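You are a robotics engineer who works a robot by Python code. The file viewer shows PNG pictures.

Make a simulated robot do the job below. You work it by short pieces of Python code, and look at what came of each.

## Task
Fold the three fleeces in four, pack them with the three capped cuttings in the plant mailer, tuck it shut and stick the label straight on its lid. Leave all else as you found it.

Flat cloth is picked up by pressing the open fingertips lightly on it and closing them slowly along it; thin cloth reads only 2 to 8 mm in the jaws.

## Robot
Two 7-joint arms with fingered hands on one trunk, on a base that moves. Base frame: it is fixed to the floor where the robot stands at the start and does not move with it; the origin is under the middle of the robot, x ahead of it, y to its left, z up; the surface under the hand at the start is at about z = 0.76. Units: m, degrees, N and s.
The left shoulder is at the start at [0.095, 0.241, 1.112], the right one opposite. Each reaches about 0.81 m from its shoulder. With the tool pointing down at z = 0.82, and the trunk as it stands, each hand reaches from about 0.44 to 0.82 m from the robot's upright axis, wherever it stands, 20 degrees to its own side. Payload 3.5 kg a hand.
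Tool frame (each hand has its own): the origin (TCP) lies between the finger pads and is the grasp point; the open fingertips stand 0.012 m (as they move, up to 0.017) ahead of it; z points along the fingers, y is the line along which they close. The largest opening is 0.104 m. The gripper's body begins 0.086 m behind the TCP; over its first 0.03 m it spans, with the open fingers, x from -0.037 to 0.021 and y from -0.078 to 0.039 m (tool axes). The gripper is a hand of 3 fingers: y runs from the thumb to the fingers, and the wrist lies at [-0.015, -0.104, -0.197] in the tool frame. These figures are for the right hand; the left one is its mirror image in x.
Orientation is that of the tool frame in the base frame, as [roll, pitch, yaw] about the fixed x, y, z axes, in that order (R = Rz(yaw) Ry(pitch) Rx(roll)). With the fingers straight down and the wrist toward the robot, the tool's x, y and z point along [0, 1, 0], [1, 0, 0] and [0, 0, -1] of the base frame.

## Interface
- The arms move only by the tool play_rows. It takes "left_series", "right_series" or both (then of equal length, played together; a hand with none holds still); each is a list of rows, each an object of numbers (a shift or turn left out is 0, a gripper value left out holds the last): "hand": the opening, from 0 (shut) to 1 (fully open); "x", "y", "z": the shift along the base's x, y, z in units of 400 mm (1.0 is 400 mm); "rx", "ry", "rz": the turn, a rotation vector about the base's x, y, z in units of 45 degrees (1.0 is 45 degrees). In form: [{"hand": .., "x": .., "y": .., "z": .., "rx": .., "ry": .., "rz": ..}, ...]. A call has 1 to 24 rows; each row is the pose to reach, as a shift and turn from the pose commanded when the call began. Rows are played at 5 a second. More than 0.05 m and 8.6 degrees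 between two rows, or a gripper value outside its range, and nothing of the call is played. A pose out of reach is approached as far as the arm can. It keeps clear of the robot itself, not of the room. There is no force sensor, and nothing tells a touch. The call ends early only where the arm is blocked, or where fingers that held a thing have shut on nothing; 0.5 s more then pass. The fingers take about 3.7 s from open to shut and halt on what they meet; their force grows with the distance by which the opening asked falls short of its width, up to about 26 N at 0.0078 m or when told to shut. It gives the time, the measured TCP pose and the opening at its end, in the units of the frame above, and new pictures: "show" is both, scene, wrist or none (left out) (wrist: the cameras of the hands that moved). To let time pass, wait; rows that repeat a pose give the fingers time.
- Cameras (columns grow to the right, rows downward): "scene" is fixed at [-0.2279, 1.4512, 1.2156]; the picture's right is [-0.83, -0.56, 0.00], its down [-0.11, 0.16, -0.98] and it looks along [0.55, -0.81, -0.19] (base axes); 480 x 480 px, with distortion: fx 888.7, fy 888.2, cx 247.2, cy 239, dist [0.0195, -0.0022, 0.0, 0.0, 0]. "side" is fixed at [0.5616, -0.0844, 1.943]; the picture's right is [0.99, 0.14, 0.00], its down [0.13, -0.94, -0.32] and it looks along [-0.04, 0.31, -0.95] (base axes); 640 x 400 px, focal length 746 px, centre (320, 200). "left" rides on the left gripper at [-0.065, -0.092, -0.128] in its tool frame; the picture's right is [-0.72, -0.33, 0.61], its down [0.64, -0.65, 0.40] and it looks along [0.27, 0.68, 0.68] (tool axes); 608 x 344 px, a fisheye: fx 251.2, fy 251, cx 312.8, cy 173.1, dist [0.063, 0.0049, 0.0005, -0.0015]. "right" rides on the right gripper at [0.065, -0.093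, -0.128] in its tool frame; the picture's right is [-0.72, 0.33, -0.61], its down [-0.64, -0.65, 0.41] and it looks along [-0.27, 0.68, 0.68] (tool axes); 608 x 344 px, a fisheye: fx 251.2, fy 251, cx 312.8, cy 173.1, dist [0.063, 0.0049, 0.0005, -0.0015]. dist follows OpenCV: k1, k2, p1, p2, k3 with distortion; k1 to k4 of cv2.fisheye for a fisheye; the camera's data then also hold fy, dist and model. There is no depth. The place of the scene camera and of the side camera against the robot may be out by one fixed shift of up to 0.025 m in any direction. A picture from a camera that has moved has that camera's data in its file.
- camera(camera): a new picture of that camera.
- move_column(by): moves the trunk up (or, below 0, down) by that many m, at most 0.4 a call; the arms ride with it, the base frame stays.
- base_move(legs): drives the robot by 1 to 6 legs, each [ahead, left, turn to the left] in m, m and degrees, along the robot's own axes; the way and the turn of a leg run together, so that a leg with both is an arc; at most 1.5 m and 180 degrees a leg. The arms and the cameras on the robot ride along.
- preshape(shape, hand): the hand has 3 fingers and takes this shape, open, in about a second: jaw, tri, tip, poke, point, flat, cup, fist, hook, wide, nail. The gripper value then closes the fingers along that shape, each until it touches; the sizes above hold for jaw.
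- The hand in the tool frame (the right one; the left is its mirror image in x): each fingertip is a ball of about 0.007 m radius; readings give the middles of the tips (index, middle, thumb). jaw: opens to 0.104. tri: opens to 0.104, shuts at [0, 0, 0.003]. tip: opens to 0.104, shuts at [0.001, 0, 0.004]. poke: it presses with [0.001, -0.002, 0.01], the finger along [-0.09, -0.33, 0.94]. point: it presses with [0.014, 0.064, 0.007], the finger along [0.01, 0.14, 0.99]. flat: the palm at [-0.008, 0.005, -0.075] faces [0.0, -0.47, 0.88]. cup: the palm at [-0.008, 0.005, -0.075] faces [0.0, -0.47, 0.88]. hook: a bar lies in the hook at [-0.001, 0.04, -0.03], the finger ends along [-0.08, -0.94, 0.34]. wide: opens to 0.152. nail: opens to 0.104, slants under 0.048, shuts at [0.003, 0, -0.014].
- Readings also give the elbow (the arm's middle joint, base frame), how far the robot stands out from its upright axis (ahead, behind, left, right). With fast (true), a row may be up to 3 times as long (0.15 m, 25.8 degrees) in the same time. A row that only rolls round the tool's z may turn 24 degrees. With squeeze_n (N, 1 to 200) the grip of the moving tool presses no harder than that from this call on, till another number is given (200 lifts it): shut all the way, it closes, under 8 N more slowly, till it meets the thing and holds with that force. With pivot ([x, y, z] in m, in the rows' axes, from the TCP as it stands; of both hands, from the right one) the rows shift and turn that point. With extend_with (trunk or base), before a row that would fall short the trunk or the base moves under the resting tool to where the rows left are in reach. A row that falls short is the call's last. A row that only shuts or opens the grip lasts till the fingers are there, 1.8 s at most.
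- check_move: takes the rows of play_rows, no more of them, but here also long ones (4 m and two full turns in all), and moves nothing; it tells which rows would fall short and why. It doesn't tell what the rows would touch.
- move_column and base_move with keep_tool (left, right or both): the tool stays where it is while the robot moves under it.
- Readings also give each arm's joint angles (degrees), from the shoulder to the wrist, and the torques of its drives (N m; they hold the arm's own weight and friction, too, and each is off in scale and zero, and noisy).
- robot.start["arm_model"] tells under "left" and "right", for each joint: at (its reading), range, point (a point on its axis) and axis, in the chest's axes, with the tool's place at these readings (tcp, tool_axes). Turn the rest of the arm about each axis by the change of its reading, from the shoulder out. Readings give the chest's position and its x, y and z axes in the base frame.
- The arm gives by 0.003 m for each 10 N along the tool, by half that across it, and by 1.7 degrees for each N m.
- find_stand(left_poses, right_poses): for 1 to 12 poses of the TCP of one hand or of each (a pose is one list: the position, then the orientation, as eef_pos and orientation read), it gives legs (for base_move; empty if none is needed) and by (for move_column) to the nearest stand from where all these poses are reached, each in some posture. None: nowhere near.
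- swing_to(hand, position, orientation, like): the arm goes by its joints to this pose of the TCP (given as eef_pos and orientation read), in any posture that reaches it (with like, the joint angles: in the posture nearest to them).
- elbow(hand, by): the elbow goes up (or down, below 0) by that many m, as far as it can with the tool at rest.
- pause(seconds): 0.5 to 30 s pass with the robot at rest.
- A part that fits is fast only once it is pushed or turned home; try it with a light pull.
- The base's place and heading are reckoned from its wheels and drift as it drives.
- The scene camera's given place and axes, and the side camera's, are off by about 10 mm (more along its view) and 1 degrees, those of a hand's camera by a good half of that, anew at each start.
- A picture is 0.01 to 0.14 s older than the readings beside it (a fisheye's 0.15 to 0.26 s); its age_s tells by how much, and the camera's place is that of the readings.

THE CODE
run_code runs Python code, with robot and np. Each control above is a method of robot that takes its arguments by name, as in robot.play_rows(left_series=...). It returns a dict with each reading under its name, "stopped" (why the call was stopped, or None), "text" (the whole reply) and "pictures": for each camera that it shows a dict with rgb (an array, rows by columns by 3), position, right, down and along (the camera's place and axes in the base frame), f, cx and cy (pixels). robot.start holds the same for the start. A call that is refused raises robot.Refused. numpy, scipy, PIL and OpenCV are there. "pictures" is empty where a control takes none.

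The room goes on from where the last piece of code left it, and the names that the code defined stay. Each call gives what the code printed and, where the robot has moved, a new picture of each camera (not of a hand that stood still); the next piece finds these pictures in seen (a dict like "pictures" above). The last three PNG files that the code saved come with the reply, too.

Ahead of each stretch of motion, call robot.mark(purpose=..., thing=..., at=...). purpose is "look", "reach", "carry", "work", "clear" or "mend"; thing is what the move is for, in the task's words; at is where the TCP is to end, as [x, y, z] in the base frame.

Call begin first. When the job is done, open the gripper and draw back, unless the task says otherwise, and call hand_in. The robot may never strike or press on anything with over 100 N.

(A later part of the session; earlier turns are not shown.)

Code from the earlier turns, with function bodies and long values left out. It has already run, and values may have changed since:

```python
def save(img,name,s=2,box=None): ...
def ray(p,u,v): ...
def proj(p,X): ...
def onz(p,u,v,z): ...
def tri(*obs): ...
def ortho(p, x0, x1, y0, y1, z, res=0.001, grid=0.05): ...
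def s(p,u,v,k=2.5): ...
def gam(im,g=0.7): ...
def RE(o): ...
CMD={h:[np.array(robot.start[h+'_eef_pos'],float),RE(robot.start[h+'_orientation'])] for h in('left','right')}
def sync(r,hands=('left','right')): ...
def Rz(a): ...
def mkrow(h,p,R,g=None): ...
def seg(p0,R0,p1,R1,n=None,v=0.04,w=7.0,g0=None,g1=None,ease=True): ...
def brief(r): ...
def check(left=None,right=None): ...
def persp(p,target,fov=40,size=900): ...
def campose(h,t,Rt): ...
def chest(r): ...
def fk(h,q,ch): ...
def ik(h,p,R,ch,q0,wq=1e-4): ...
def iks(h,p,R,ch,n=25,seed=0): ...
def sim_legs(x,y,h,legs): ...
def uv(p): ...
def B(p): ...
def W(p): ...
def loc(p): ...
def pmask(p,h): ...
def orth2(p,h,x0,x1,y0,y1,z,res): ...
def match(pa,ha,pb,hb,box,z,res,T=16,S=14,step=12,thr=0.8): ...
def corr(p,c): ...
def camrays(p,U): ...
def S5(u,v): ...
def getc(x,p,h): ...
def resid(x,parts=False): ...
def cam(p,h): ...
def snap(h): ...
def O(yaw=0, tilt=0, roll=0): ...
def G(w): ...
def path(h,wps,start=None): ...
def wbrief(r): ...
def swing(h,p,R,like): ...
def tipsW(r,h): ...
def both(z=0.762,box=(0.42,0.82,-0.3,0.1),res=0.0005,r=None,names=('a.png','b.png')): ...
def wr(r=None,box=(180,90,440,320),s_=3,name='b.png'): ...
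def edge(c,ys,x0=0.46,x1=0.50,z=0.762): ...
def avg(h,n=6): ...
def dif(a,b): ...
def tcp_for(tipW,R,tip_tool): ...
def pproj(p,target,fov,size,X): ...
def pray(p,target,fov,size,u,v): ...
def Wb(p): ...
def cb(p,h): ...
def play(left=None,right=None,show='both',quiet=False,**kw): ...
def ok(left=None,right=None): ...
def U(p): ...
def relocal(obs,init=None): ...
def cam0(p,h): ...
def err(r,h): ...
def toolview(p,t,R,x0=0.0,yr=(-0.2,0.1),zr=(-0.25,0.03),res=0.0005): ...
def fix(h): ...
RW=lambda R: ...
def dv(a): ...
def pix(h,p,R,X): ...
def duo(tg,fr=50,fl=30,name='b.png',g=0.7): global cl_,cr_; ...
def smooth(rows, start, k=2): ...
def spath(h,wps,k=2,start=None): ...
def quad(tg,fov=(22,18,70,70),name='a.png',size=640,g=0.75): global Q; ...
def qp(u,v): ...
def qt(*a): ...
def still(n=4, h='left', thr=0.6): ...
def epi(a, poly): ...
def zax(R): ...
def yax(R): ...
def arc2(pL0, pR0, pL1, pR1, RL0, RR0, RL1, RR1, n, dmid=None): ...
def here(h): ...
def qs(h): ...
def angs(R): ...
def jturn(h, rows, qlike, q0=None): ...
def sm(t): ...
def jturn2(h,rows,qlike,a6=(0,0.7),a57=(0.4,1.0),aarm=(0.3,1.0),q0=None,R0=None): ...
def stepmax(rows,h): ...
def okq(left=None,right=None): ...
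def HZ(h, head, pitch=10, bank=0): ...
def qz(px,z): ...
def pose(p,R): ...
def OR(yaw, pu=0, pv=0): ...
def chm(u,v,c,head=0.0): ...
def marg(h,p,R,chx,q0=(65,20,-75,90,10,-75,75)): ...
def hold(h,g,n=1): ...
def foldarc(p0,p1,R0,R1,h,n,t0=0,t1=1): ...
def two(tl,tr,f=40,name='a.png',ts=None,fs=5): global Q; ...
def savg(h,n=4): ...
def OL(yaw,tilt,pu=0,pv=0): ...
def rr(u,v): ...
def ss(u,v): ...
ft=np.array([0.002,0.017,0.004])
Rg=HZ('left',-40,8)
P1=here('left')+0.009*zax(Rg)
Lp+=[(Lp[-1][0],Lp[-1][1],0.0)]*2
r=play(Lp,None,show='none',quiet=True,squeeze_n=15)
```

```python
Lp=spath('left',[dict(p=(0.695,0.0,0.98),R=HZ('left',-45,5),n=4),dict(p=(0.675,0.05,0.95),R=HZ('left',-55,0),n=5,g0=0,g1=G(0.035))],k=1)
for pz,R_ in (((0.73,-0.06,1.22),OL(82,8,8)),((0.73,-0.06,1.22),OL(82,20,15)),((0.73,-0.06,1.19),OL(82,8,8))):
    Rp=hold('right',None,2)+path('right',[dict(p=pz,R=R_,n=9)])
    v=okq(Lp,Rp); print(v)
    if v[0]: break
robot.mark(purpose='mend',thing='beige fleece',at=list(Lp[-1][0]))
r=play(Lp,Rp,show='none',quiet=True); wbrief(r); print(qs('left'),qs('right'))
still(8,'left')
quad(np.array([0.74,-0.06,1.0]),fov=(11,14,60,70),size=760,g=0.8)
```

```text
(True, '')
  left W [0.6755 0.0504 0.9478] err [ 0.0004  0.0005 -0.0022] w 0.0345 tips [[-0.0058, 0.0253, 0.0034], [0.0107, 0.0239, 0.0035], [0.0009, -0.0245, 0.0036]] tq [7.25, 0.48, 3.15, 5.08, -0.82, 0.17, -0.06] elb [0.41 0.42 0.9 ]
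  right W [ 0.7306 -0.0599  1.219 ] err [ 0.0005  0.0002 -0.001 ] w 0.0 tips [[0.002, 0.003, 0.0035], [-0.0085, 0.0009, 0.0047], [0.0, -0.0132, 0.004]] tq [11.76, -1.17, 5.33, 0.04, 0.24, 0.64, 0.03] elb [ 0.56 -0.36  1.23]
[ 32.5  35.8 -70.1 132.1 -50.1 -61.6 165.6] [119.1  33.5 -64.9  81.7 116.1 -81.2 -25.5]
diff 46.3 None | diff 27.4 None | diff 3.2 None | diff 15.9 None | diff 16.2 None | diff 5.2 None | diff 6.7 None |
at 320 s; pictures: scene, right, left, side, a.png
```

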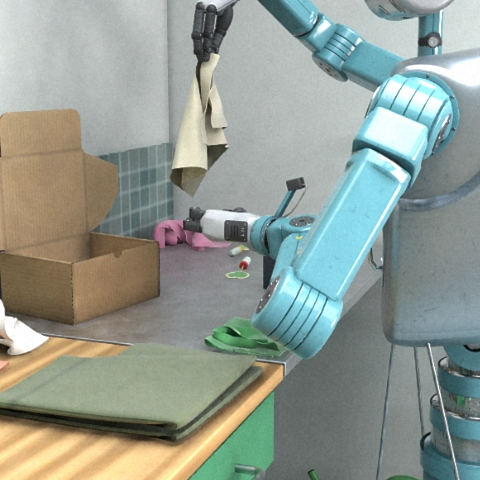

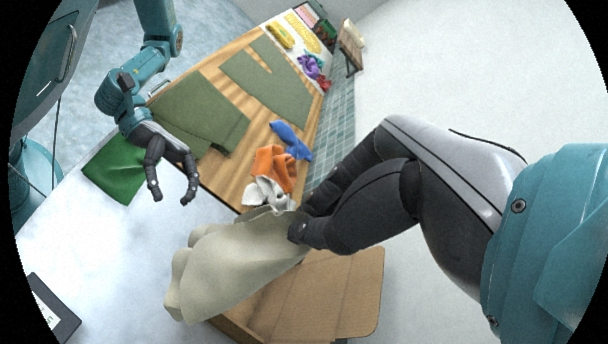

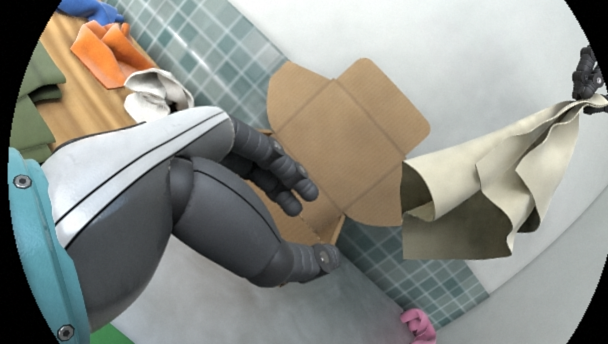

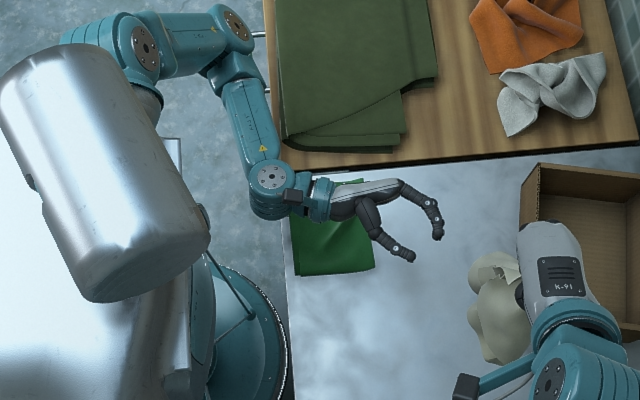

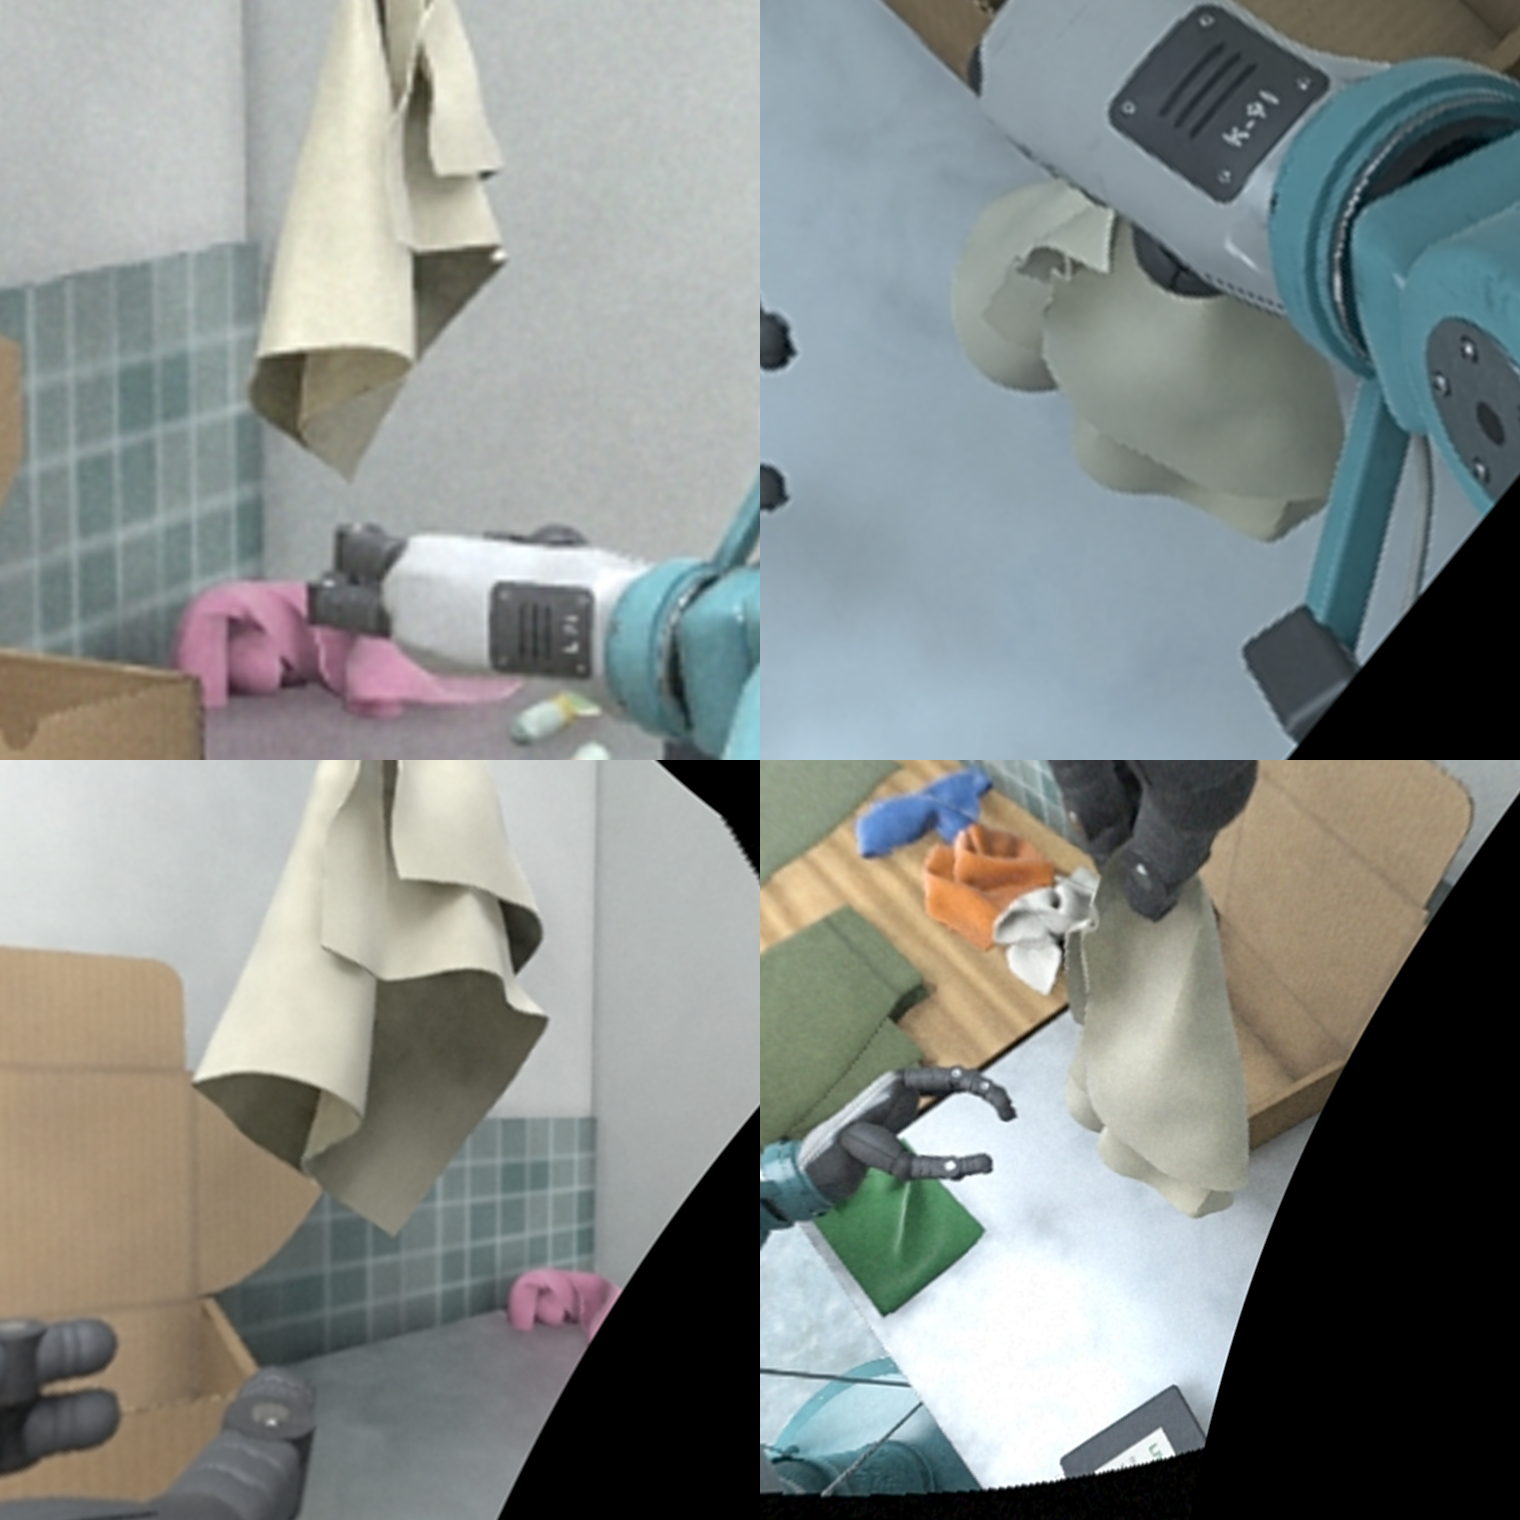

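```python
print('low',qt((349,482),(396,1236)))
print('right end',qt((505,258),(547,1020)))
print('other low',qt((306,445),(303,1172)))
print('lobe',qt((249,395),(195,1082)), qt((413,365),(365,1120)))
for px in ((370,1218),(345,1200),(320,1183)): print('left hem',epi(px,[(349,482),(306,447),(280,425)]))
for px in ((420,1203),(450,1160),(500,1090)): print('right hem',epi(px,[(349,482),(413,365),(505,258)]))
```

```text
low (array([ 0.7673, -0.09  ,  0.9518]), [0.0013, 0.0013])
right end (array([ 0.7065, -0.1202,  1.048 ]), [0.0007, 0.0007])
other low (array([ 0.7639, -0.0379,  0.9801]), [0.0063, 0.0063])
lobe (array([0.7666, 0.0082, 1.0113]), [0.0112, 0.0112]) (array([ 0.7144, -0.0348,  1.0094]), [0.0008, 0.0008])
left hem (array([ 0.7772, -0.0822,  0.961 ]), [0.0001, 0.0001])
left hem (array([ 0.7822, -0.0715,  0.9698]), [0.0, 0.0])
left hem (array([ 0.7864, -0.0606,  0.9781]), [0.0, 0.0])
right hem (array([ 0.759 , -0.0974,  0.969 ]), [0.0002, 0.0002])
right hem (array([ 0.7514, -0.109 ,  0.989 ]), [0.0004, 0.0004])
right hem (array([ 0.7314, -0.1199,  1.0199]), [0.0006, 0.0006])
at 320 s; pictures: none, as the robot has not moved
```

```python
for pz,R_ in (((0.755,-0.02,1.235),O(-18,15)),((0.755,-0.02,1.235),O(-18,25)),((0.76,-0.03,1.22),O(-15,25))):
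    Rp=path('right',[dict(p=pz,R=R_,n=20)])
    v=okq(None,Rp); print(v,stepmax(Rp,'right'))
    if v[0]: break
if v[0]:
    robot.mark(purpose='work',thing='beige fleece',at=list(Rp[-1][0]))
    r=play(None,Rp,show='none',quiet=True); wbrief(r); print(qs('left'),qs('right'))
    still(8,'left')
    quad(np.array([0.735,-0.03,1.01]),fov=(11,14,65,70),size=760,g=0.8)
```

```text
(True, '') (6.2, np.float64(0.003))
  left W [0.6755 0.0503 0.9479] err [ 0.0004  0.0004 -0.0021] w 0.0346 tips [[-0.0058, 0.0253, 0.0034], [0.0107, 0.0239, 0.0035], [0.0009, -0.0245, 0.0036]] tq [6.96, 1.31, 3.18, 5.04, -0.86, 0.23, -0.03] elb [0.41 0.42 0.89]
  right W [ 0.7559 -0.0201  1.2346] err [ 0.0009  0.0001 -0.0004] w 0.0 tips [[0.002, 0.003, 0.0035], [-0.0085, 0.0009, 0.0047], [0.001, -0.0134, 0.0041]] tq [11.4, 1.31, 4.52, -2.4, -0.52, -0.02, 0.0] elb [ 0.53 -0.25  1.33]
[ 32.6  35.8 -70.  132.3 -50.  -61.8 165.4] [ 142.1   12.   -89.7   86.9   77.  -101.7   86.3]
diff 44.4 None | diff 57.3 None | diff 26.5 None | diff 10.9 None | diff 30.4 None | diff 15.4 None | diff 1.8 None |
at 325 s; pictures: scene, right, side, a.png
```

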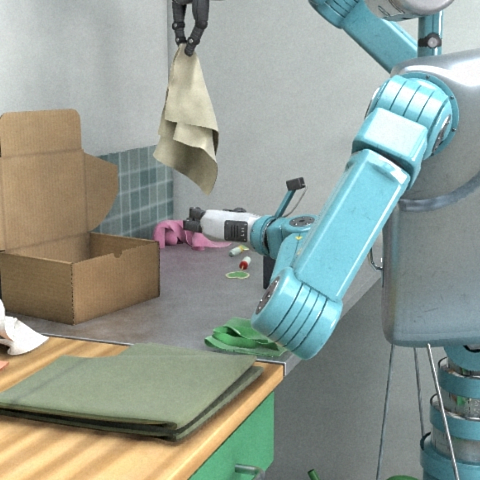

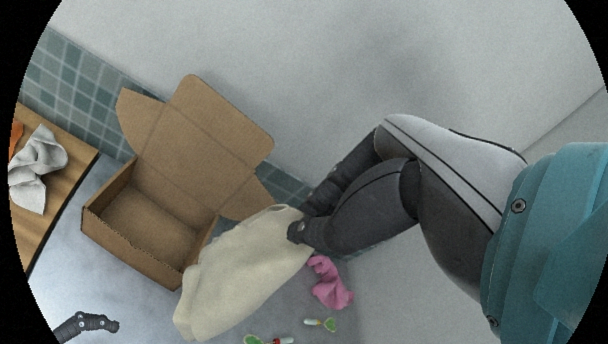

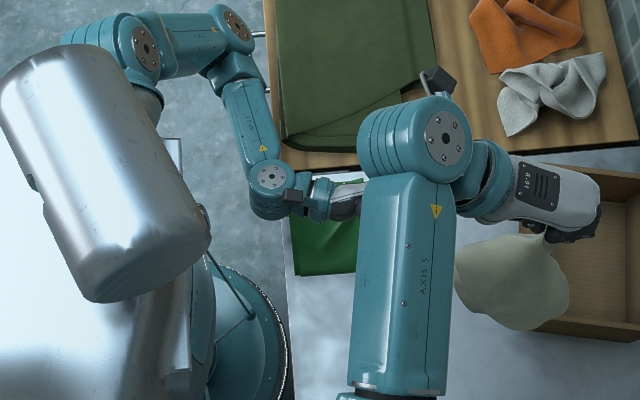

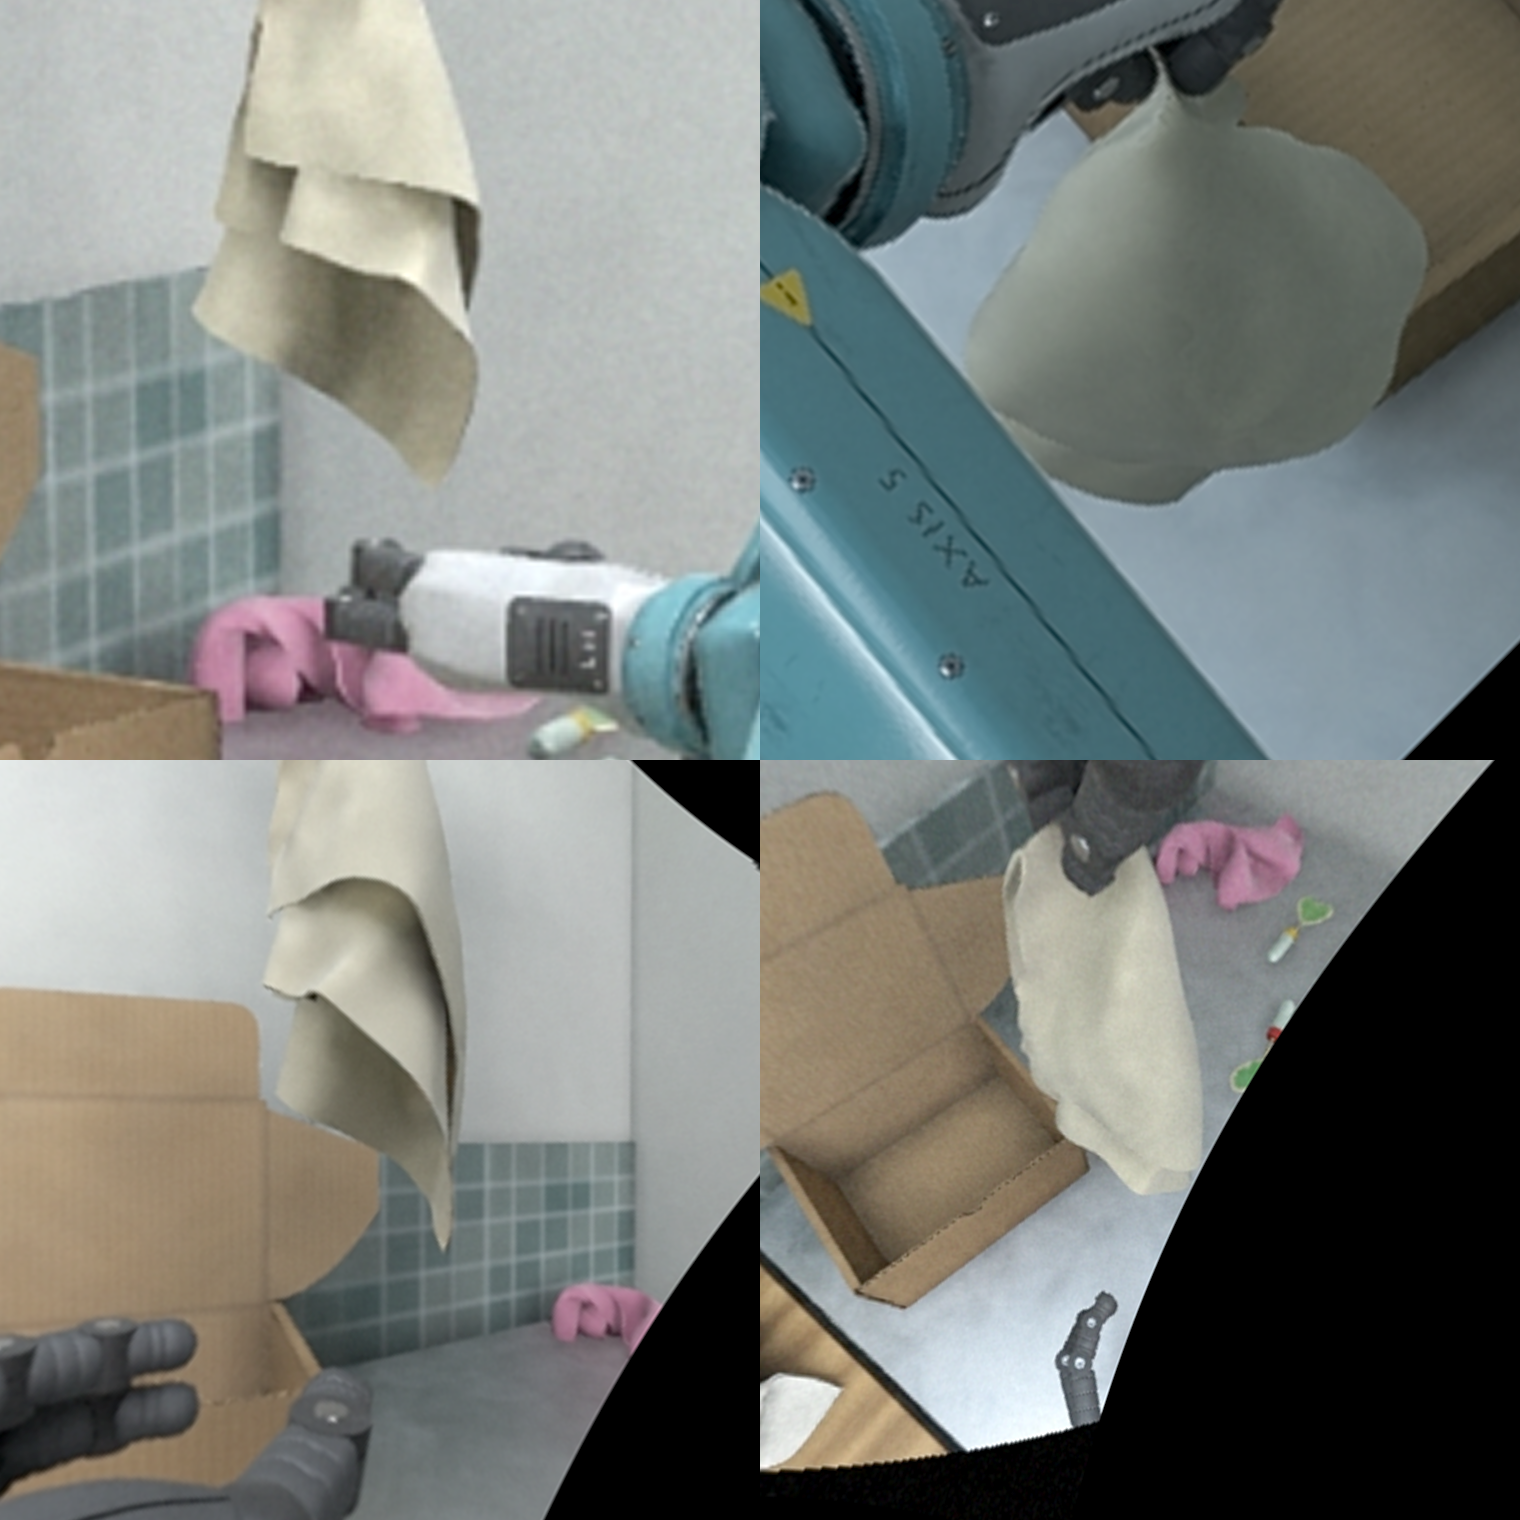

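```python
still(3,'left')
X0=qt((437,490),(444,1253)); print('low',X0)
quad(X0[0]+[0,0,0.025],fov=(5,10,30,40),size=760,g=0.8)
print(Q['left'][0]['position'])
```

```text
diff 20.5 None | diff 6.1 None | low (array([ 0.7175, -0.0495,  0.9635]), [0.0013, 0.0013])
[0.5296 0.0971 1.0136]
at 325 s; pictures: a.png
```

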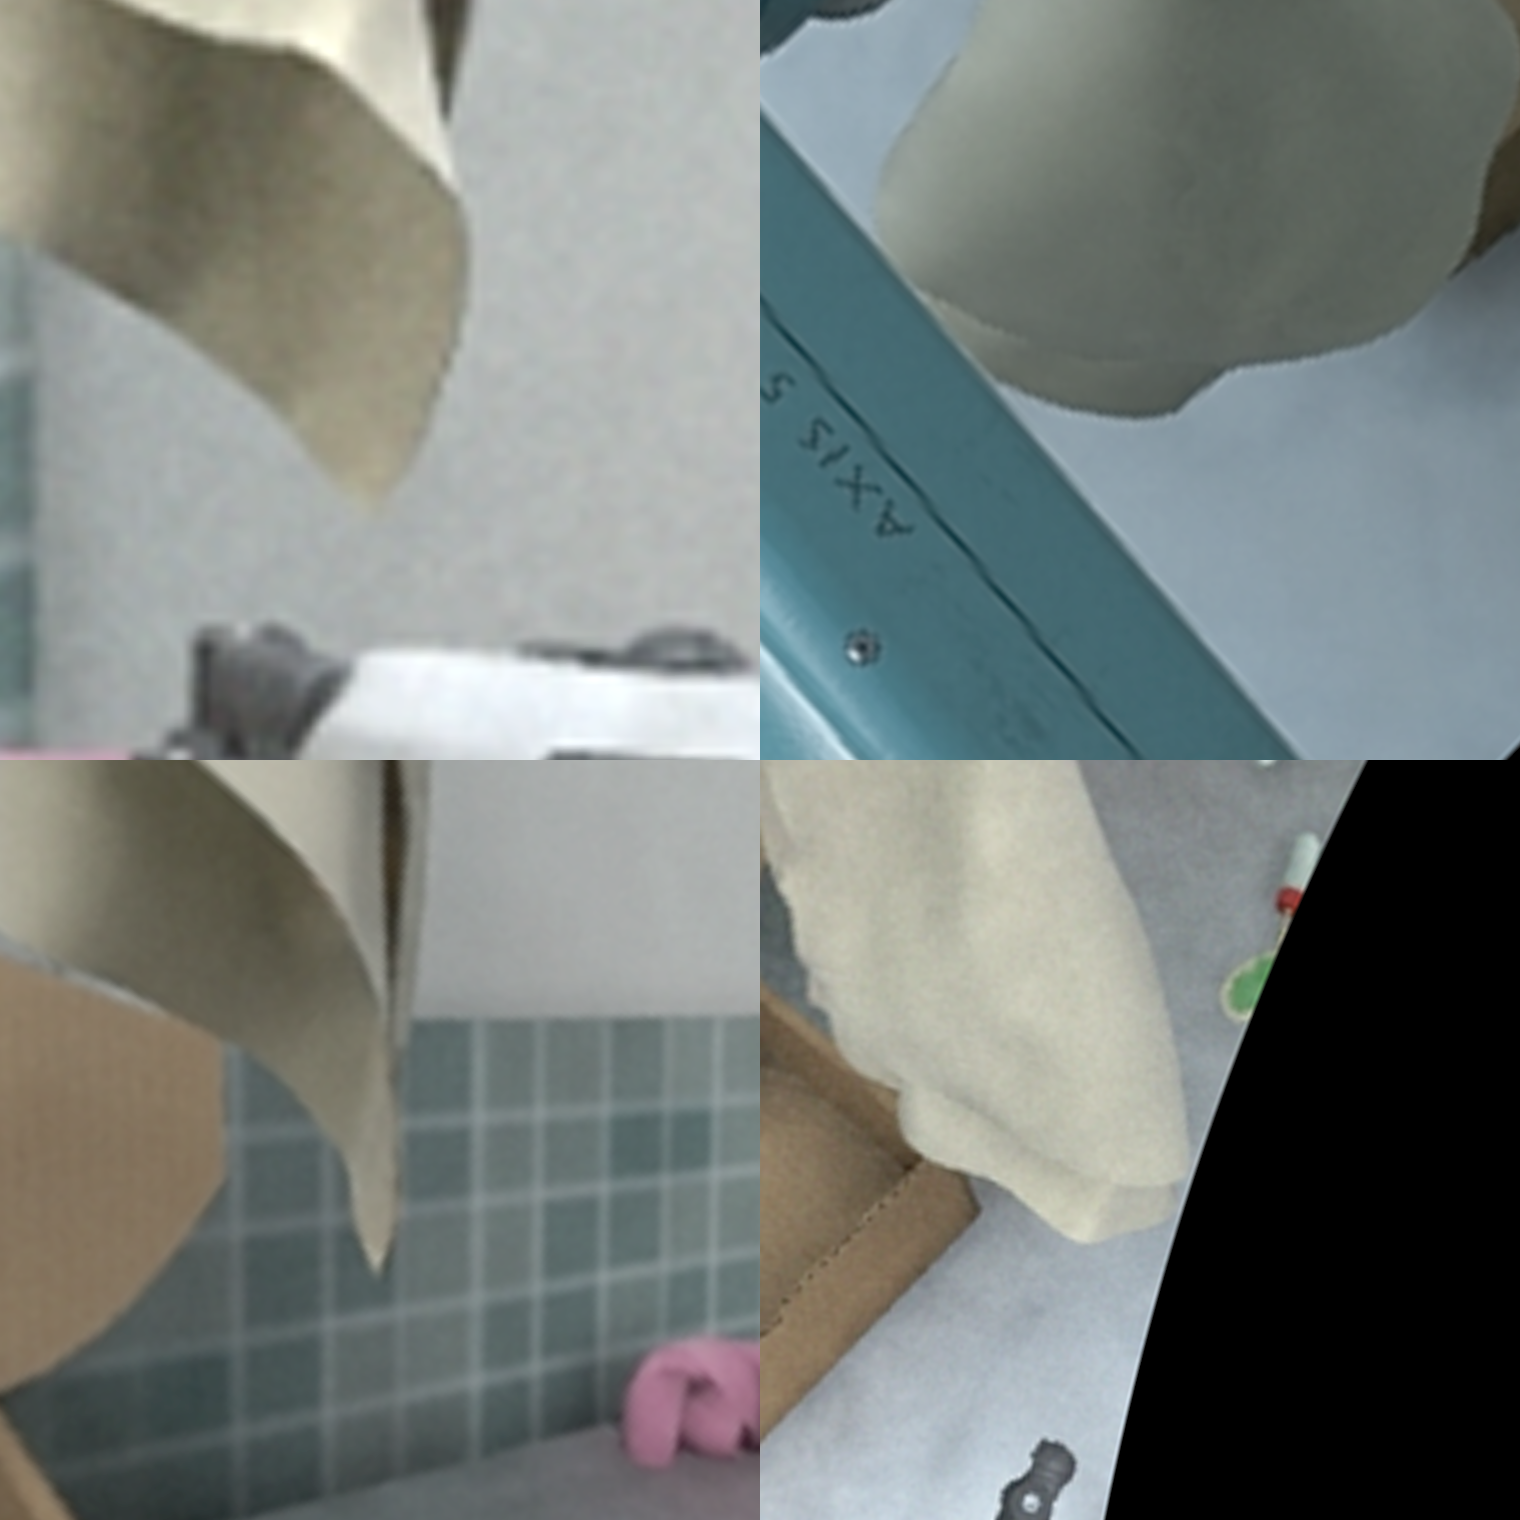

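```python
Pg=np.array([0.718,-0.0485,0.987]); Rg=HZ('left',-42,4)
pre=Pg-0.05*zax(Rg)
Lp=spath('left',[dict(p=pre,R=Rg,n=5),dict(p=Pg,n=5)],k=1)
if ok(Lp,None):
    robot.mark(purpose='reach',thing='beige fleece',at=list(B(Pg)))
    r=play(Lp,None,show='none',quiet=True); wbrief(r); print(qs('left'))
    quad(Pg,fov=(5,10,40,40),size=700,g=0.8)
```

```text
left W [ 0.7182 -0.0483  0.9858] err [ 0.0002  0.0002 -0.0012] w 0.0346 tips [[-0.0058, 0.0253, 0.0034], [0.0107, 0.0239, 0.0035], [0.0009, -0.0245, 0.0036]] tq [8.02, -3.74, 2.41, 5.06, -0.83, 0.42, -0.05] elb [0.45 0.26 0.87]
  right W [ 0.7555 -0.0202  1.2342] err [ 0.0005 -0.0001 -0.0008] w 0.0 tips [[0.002, 0.003, 0.0035], [-0.0085, 0.0009, 0.0047], [0.001, -0.0134, 0.0041]] tq [10.78, 1.9, 4.75, -2.35, -0.63, 0.03, 0.05] elb [ 0.53 -0.25  1.33]
[ 38.4   3.6 -68.8 115.8 -50.  -80.  147.2]
at 327 s; pictures: scene, left, side, a.png
```

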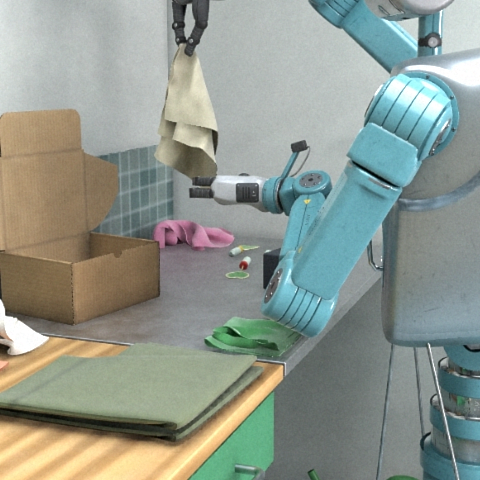

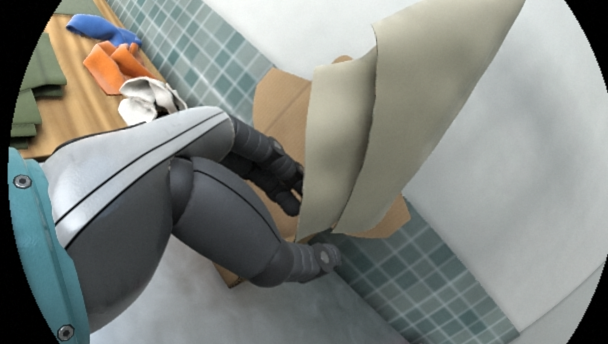

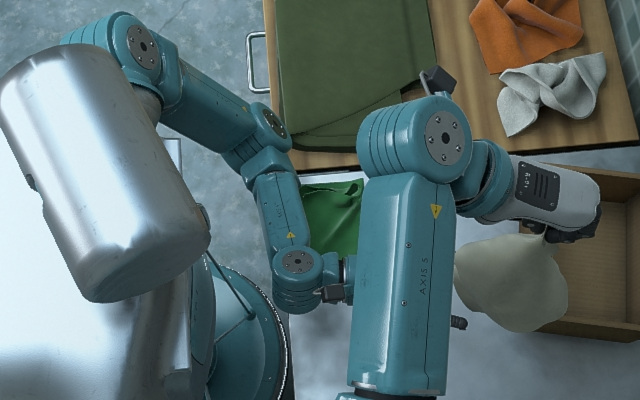

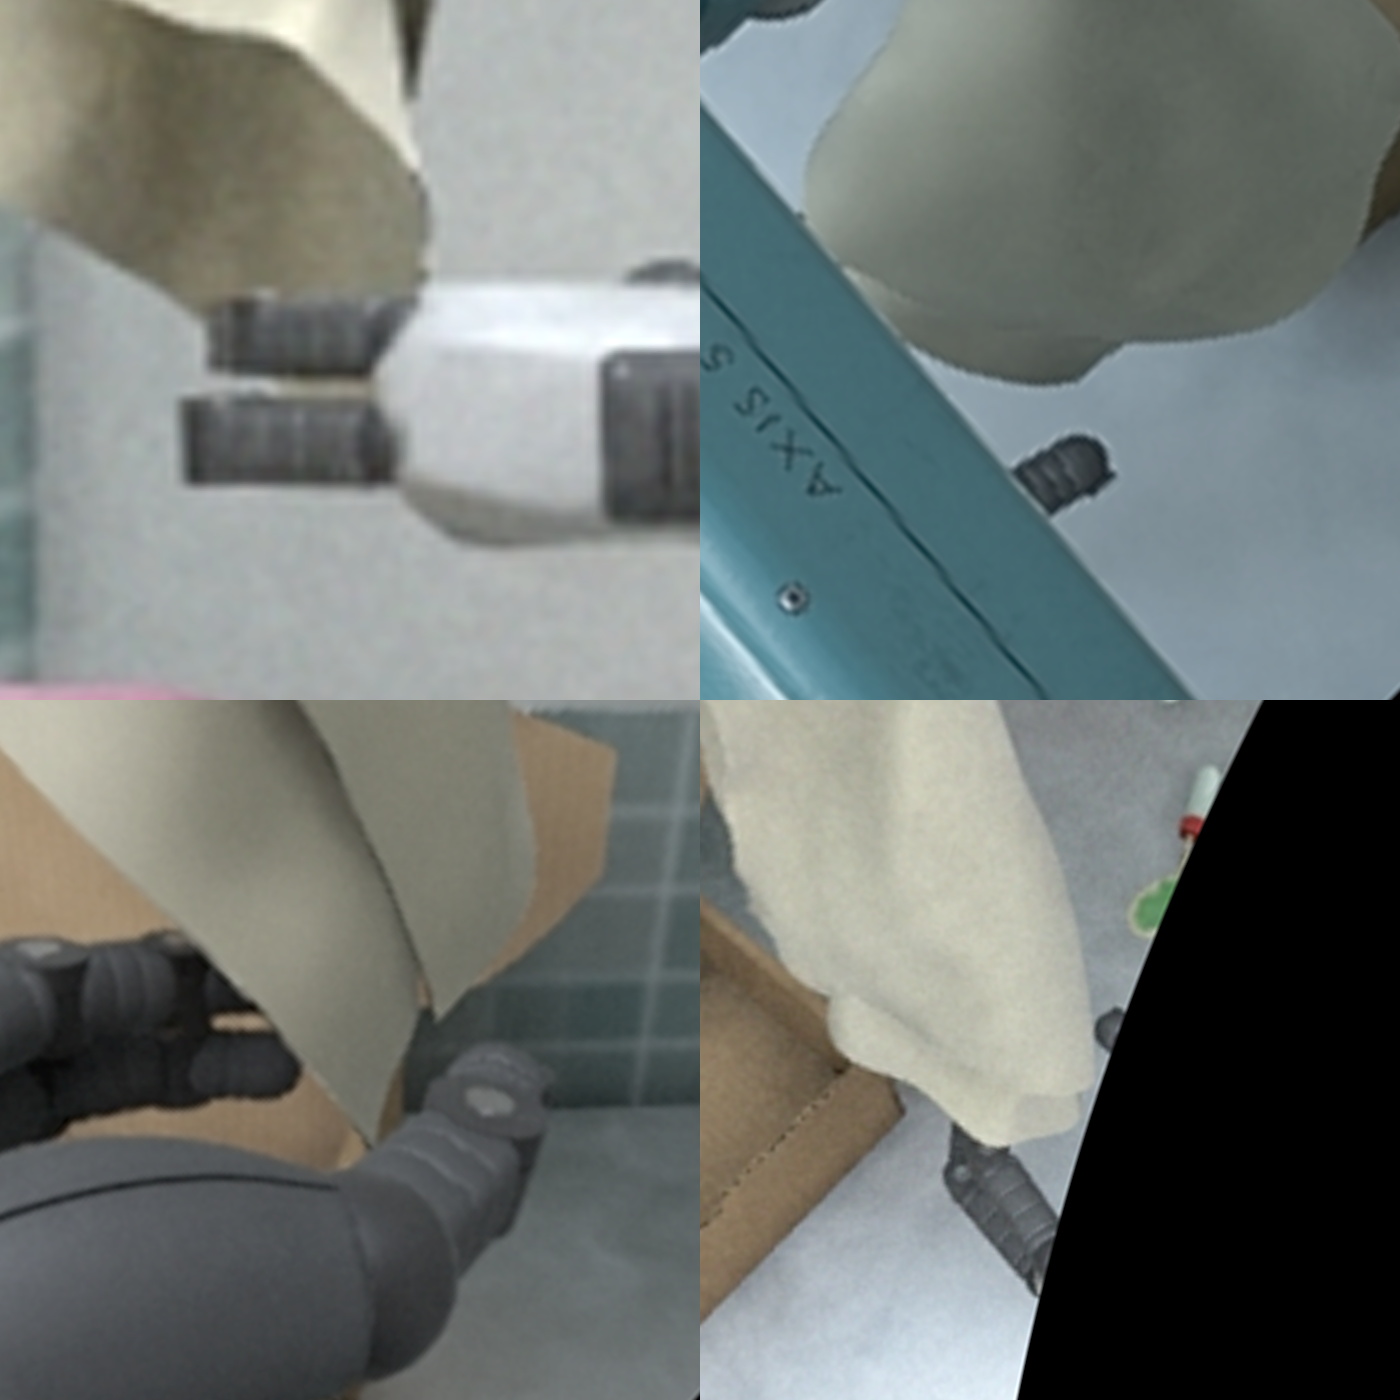

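```python
r=play(hold('left',0.0,2),None,show='none',quiet=True,squeeze_n=15); wbrief(r)
quad(Pg,fov=(5,10,40,40),size=600,g=0.8)
cands=[]
for pL1,RL1 in (((0.74,0.08,1.17),O(60,0)),((0.74,0.08,1.17),O(45,10)),((0.76,0.08,1.17),O(75,0,-15)),((0.74,0.08,1.17),O(20,15))):
  for pR1,RR1 in (((0.72,-0.10,1.02),HZ('right',45,35)),):
    Lp,Rp=arc2(here('left'),here('right'),pL1,pR1,CMD['left'][1],CMD['right'][1],RL1,RR1,24,dmid=0.22)
    v=okq(Lp,Rp); print(pL1,stepmax(Lp,'left'),stepmax(Rp,'right'),v); cands.append((Lp,Rp,v[0]))
```

```text
left W [ 0.718  -0.0483  0.9856] err [-0.      0.0002 -0.0014] w 0.0 tips [[-0.0049, 0.0021, 0.0034], [0.0108, 0.0003, 0.0035], [0.0007, -0.0083, 0.0042]] tq [8.46, -4.12, 2.62, 4.82, -0.83, 0.44, -0.02] elb [0.45 0.26 0.87]
  right W [ 0.7557 -0.0203  1.2341] err [ 0.0007 -0.0002 -0.0009] w 0.0 tips [[0.002, 0.003, 0.0035], [-0.0085, 0.0009, 0.0047], [0.001, -0.0134, 0.0041]] tq [11.06, 1.84, 4.84, -2.25, -0.61, 0.02, 0.07] elb [ 0.53 -0.25  1.33]
(0.74, 0.08, 1.17) (4.5, np.float64(0.014)) (3.1, np.float64(0.014)) (False, "left hand would fall short: row 12, 13, 14, 15, 16, 17, 18, 19, 20, 21, 22, 23, 24 (row 12: the arm would meet the robot's body; short by 0.015 m and 5.0 degrees; the las")
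(0.74, 0.08, 1.17) (4.5, np.float64(0.014)) (3.1, np.float64(0.014)) (False, 'right hand would fall short: row 23, 24 (row 23: joint 4 at its end (1 is at the shoulder); short by 0.009 m and 2.0 degrees; the last pose is in reach with the trunk mov')
(0.76, 0.08, 1.17) (3.9, np.float64(0.014)) (3.1, np.float64(0.014)) (False, "left hand would fall short: row 13, 14, 15, 16, 17, 18, 19, 20, 21, 22, 23, 24 (row 13: the arm would meet the robot's body; short by 0.013 m and 4.0 degrees; the last po")
(0.74, 0.08, 1.17) (4.5, np.float64(0.014)) (3.1, np.float64(0.014)) (False, 'right hand would fall short: row 23, 24 (row 23: joint 4 at its end (1 is at the shoulder); short by 0.009 m and 2.0 degrees; the last pose is in reach with the trunk mov')
at 331 s; pictures: scene, left, side, a.png
```

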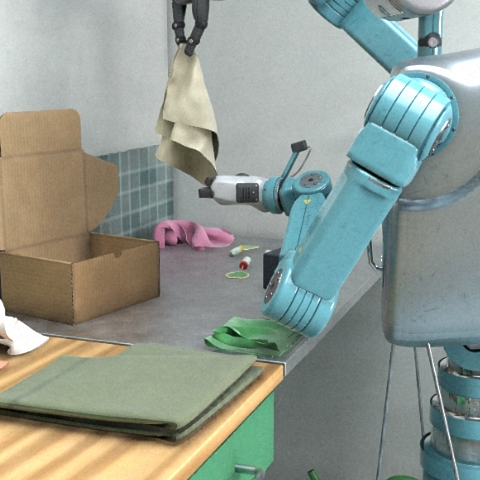

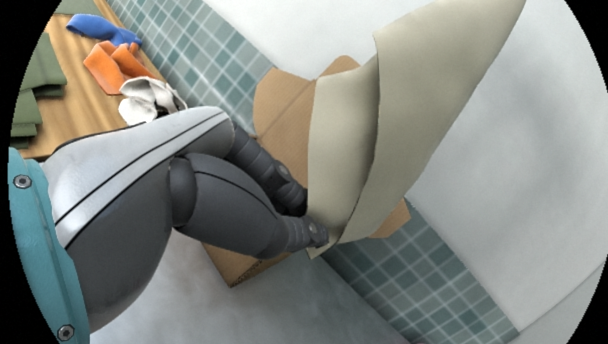

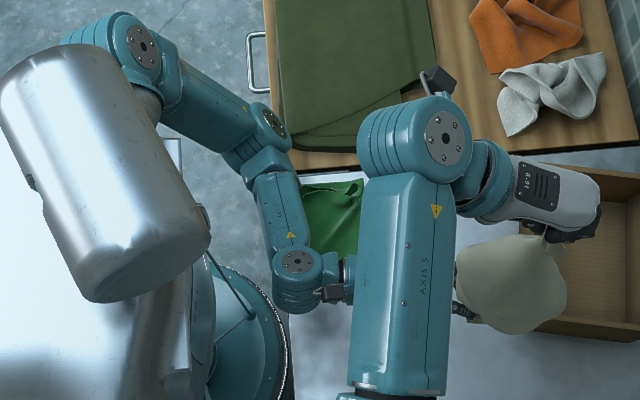

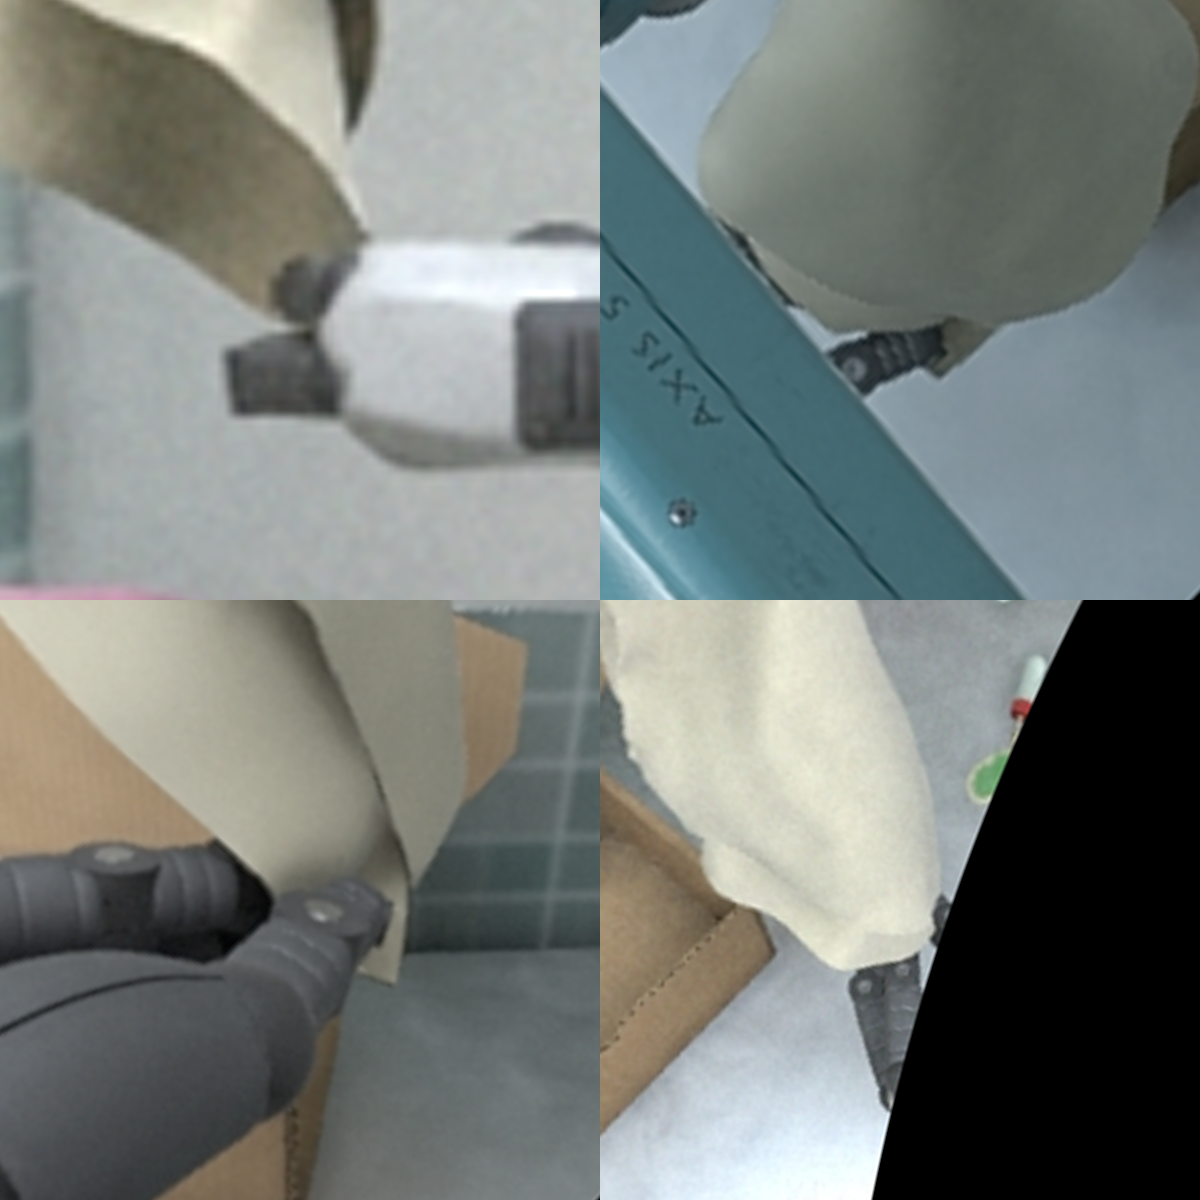

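```python
pL1,RL1=np.array([0.75,0.08,1.17]),O(45,10)
pR1,RR1=np.array([0.755,-0.10,1.05]),HZ('right',50,45)
Lp,Rp=arc2(here('left'),here('right'),pL1,pR1,CMD['left'][1],CMD['right'][1],RL1,RR1,22,dmid=0.22)
Rp=[(p,R,(None if i<17 else G(0.035)*(i-16)/6)) for i,(p,R,g) in enumerate(Rp)]
R2=path('right',[dict(p=(0.72,-0.15,1.0),R=HZ('right',50,25),n=6,g1=G(0.035))],start=Rp[-1])
Rp=Rp+R2
v=okq(Lp,Rp); print(v)
if v[0]:
    robot.mark(purpose='work',thing='beige fleece',at=list(B(pL1)))
    r=play(Lp,Rp,show='none',quiet=True); wbrief(r); print(qs('left'),qs('right'))
    still(10,'right')
    quad(np.array([0.745,0.06,0.98]),fov=(16,20,80,80),size=760,g=0.8)
```

```text
(False, 'right hand would fall short: row 22, 23, 24 (row 22: joint 4 at its end (1 is at the shoulder); short by 0.003 m and 1.0 degrees; the last pose is in reach with the trunk')
at 331 s; pictures: scene, side
```

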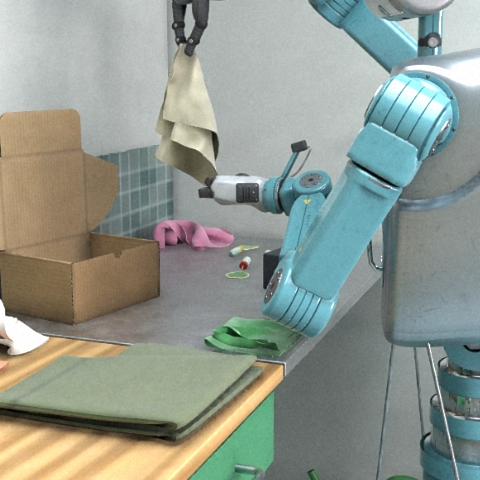

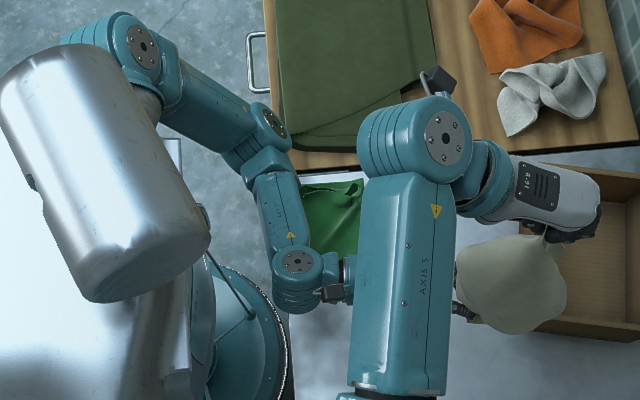

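```python
Rp=Rp[:22]
R2=path('right',[dict(p=(0.755,-0.14,0.99),R=HZ('right',55,25),n=6,g1=G(0.035))],start=Rp[-1])
Rp=Rp+R2
v=okq(Lp,Rp); print(v)
if v[0]:
    robot.mark(purpose='work',thing='beige fleece',at=list(B(pL1)))
    r=play(Lp,Rp,show='none',quiet=True); wbrief(r); print(qs('left'),qs('right'))
    still(10,'right')
    quad(np.array([0.745,0.06,0.98]),fov=(16,20,80,80),size=760,g=0.8)
```

```text
(True, '')
  left W [0.7503 0.0803 1.1682] err [ 0.0002  0.0003 -0.0018] w 0.0 tips [[-0.0049, 0.0021, 0.0034], [0.0113, -0.0006, 0.0039], [0.0014, -0.0073, 0.0045]] tq [13.26, 2.33, 3.79, -3.38, -0.76, -0.17, 0.04] elb [0.53 0.25 1.33]
  right W [ 0.7552 -0.1401  0.9887] err [ 0.0002 -0.     -0.0013] w 0.0327 tips [[0.0051, 0.0243, 0.0038], [-0.0112, 0.0241, 0.0044], [-0.0005, -0.0244, 0.0028]] tq [7.84, 0.84, 5.82, 1.28, -0.56, 0.05, 0.08] elb [ 0.45 -0.48  1.11]
[ 142.4    2.9 -102.6   80.1   88.6 -108.2  109.5] [  94.2   67.1 -100.6  136.7    3.3  -54.8  162.4]
diff 115.9 None | diff 124.1 None | diff 129.3 None | diff 107.4 None | diff 142.1 None | diff 44.5 None | diff 113.8 None | diff 67.7 None | diff 85.0 None |
at 342 s; pictures: scene, right, left, side, a.png
```

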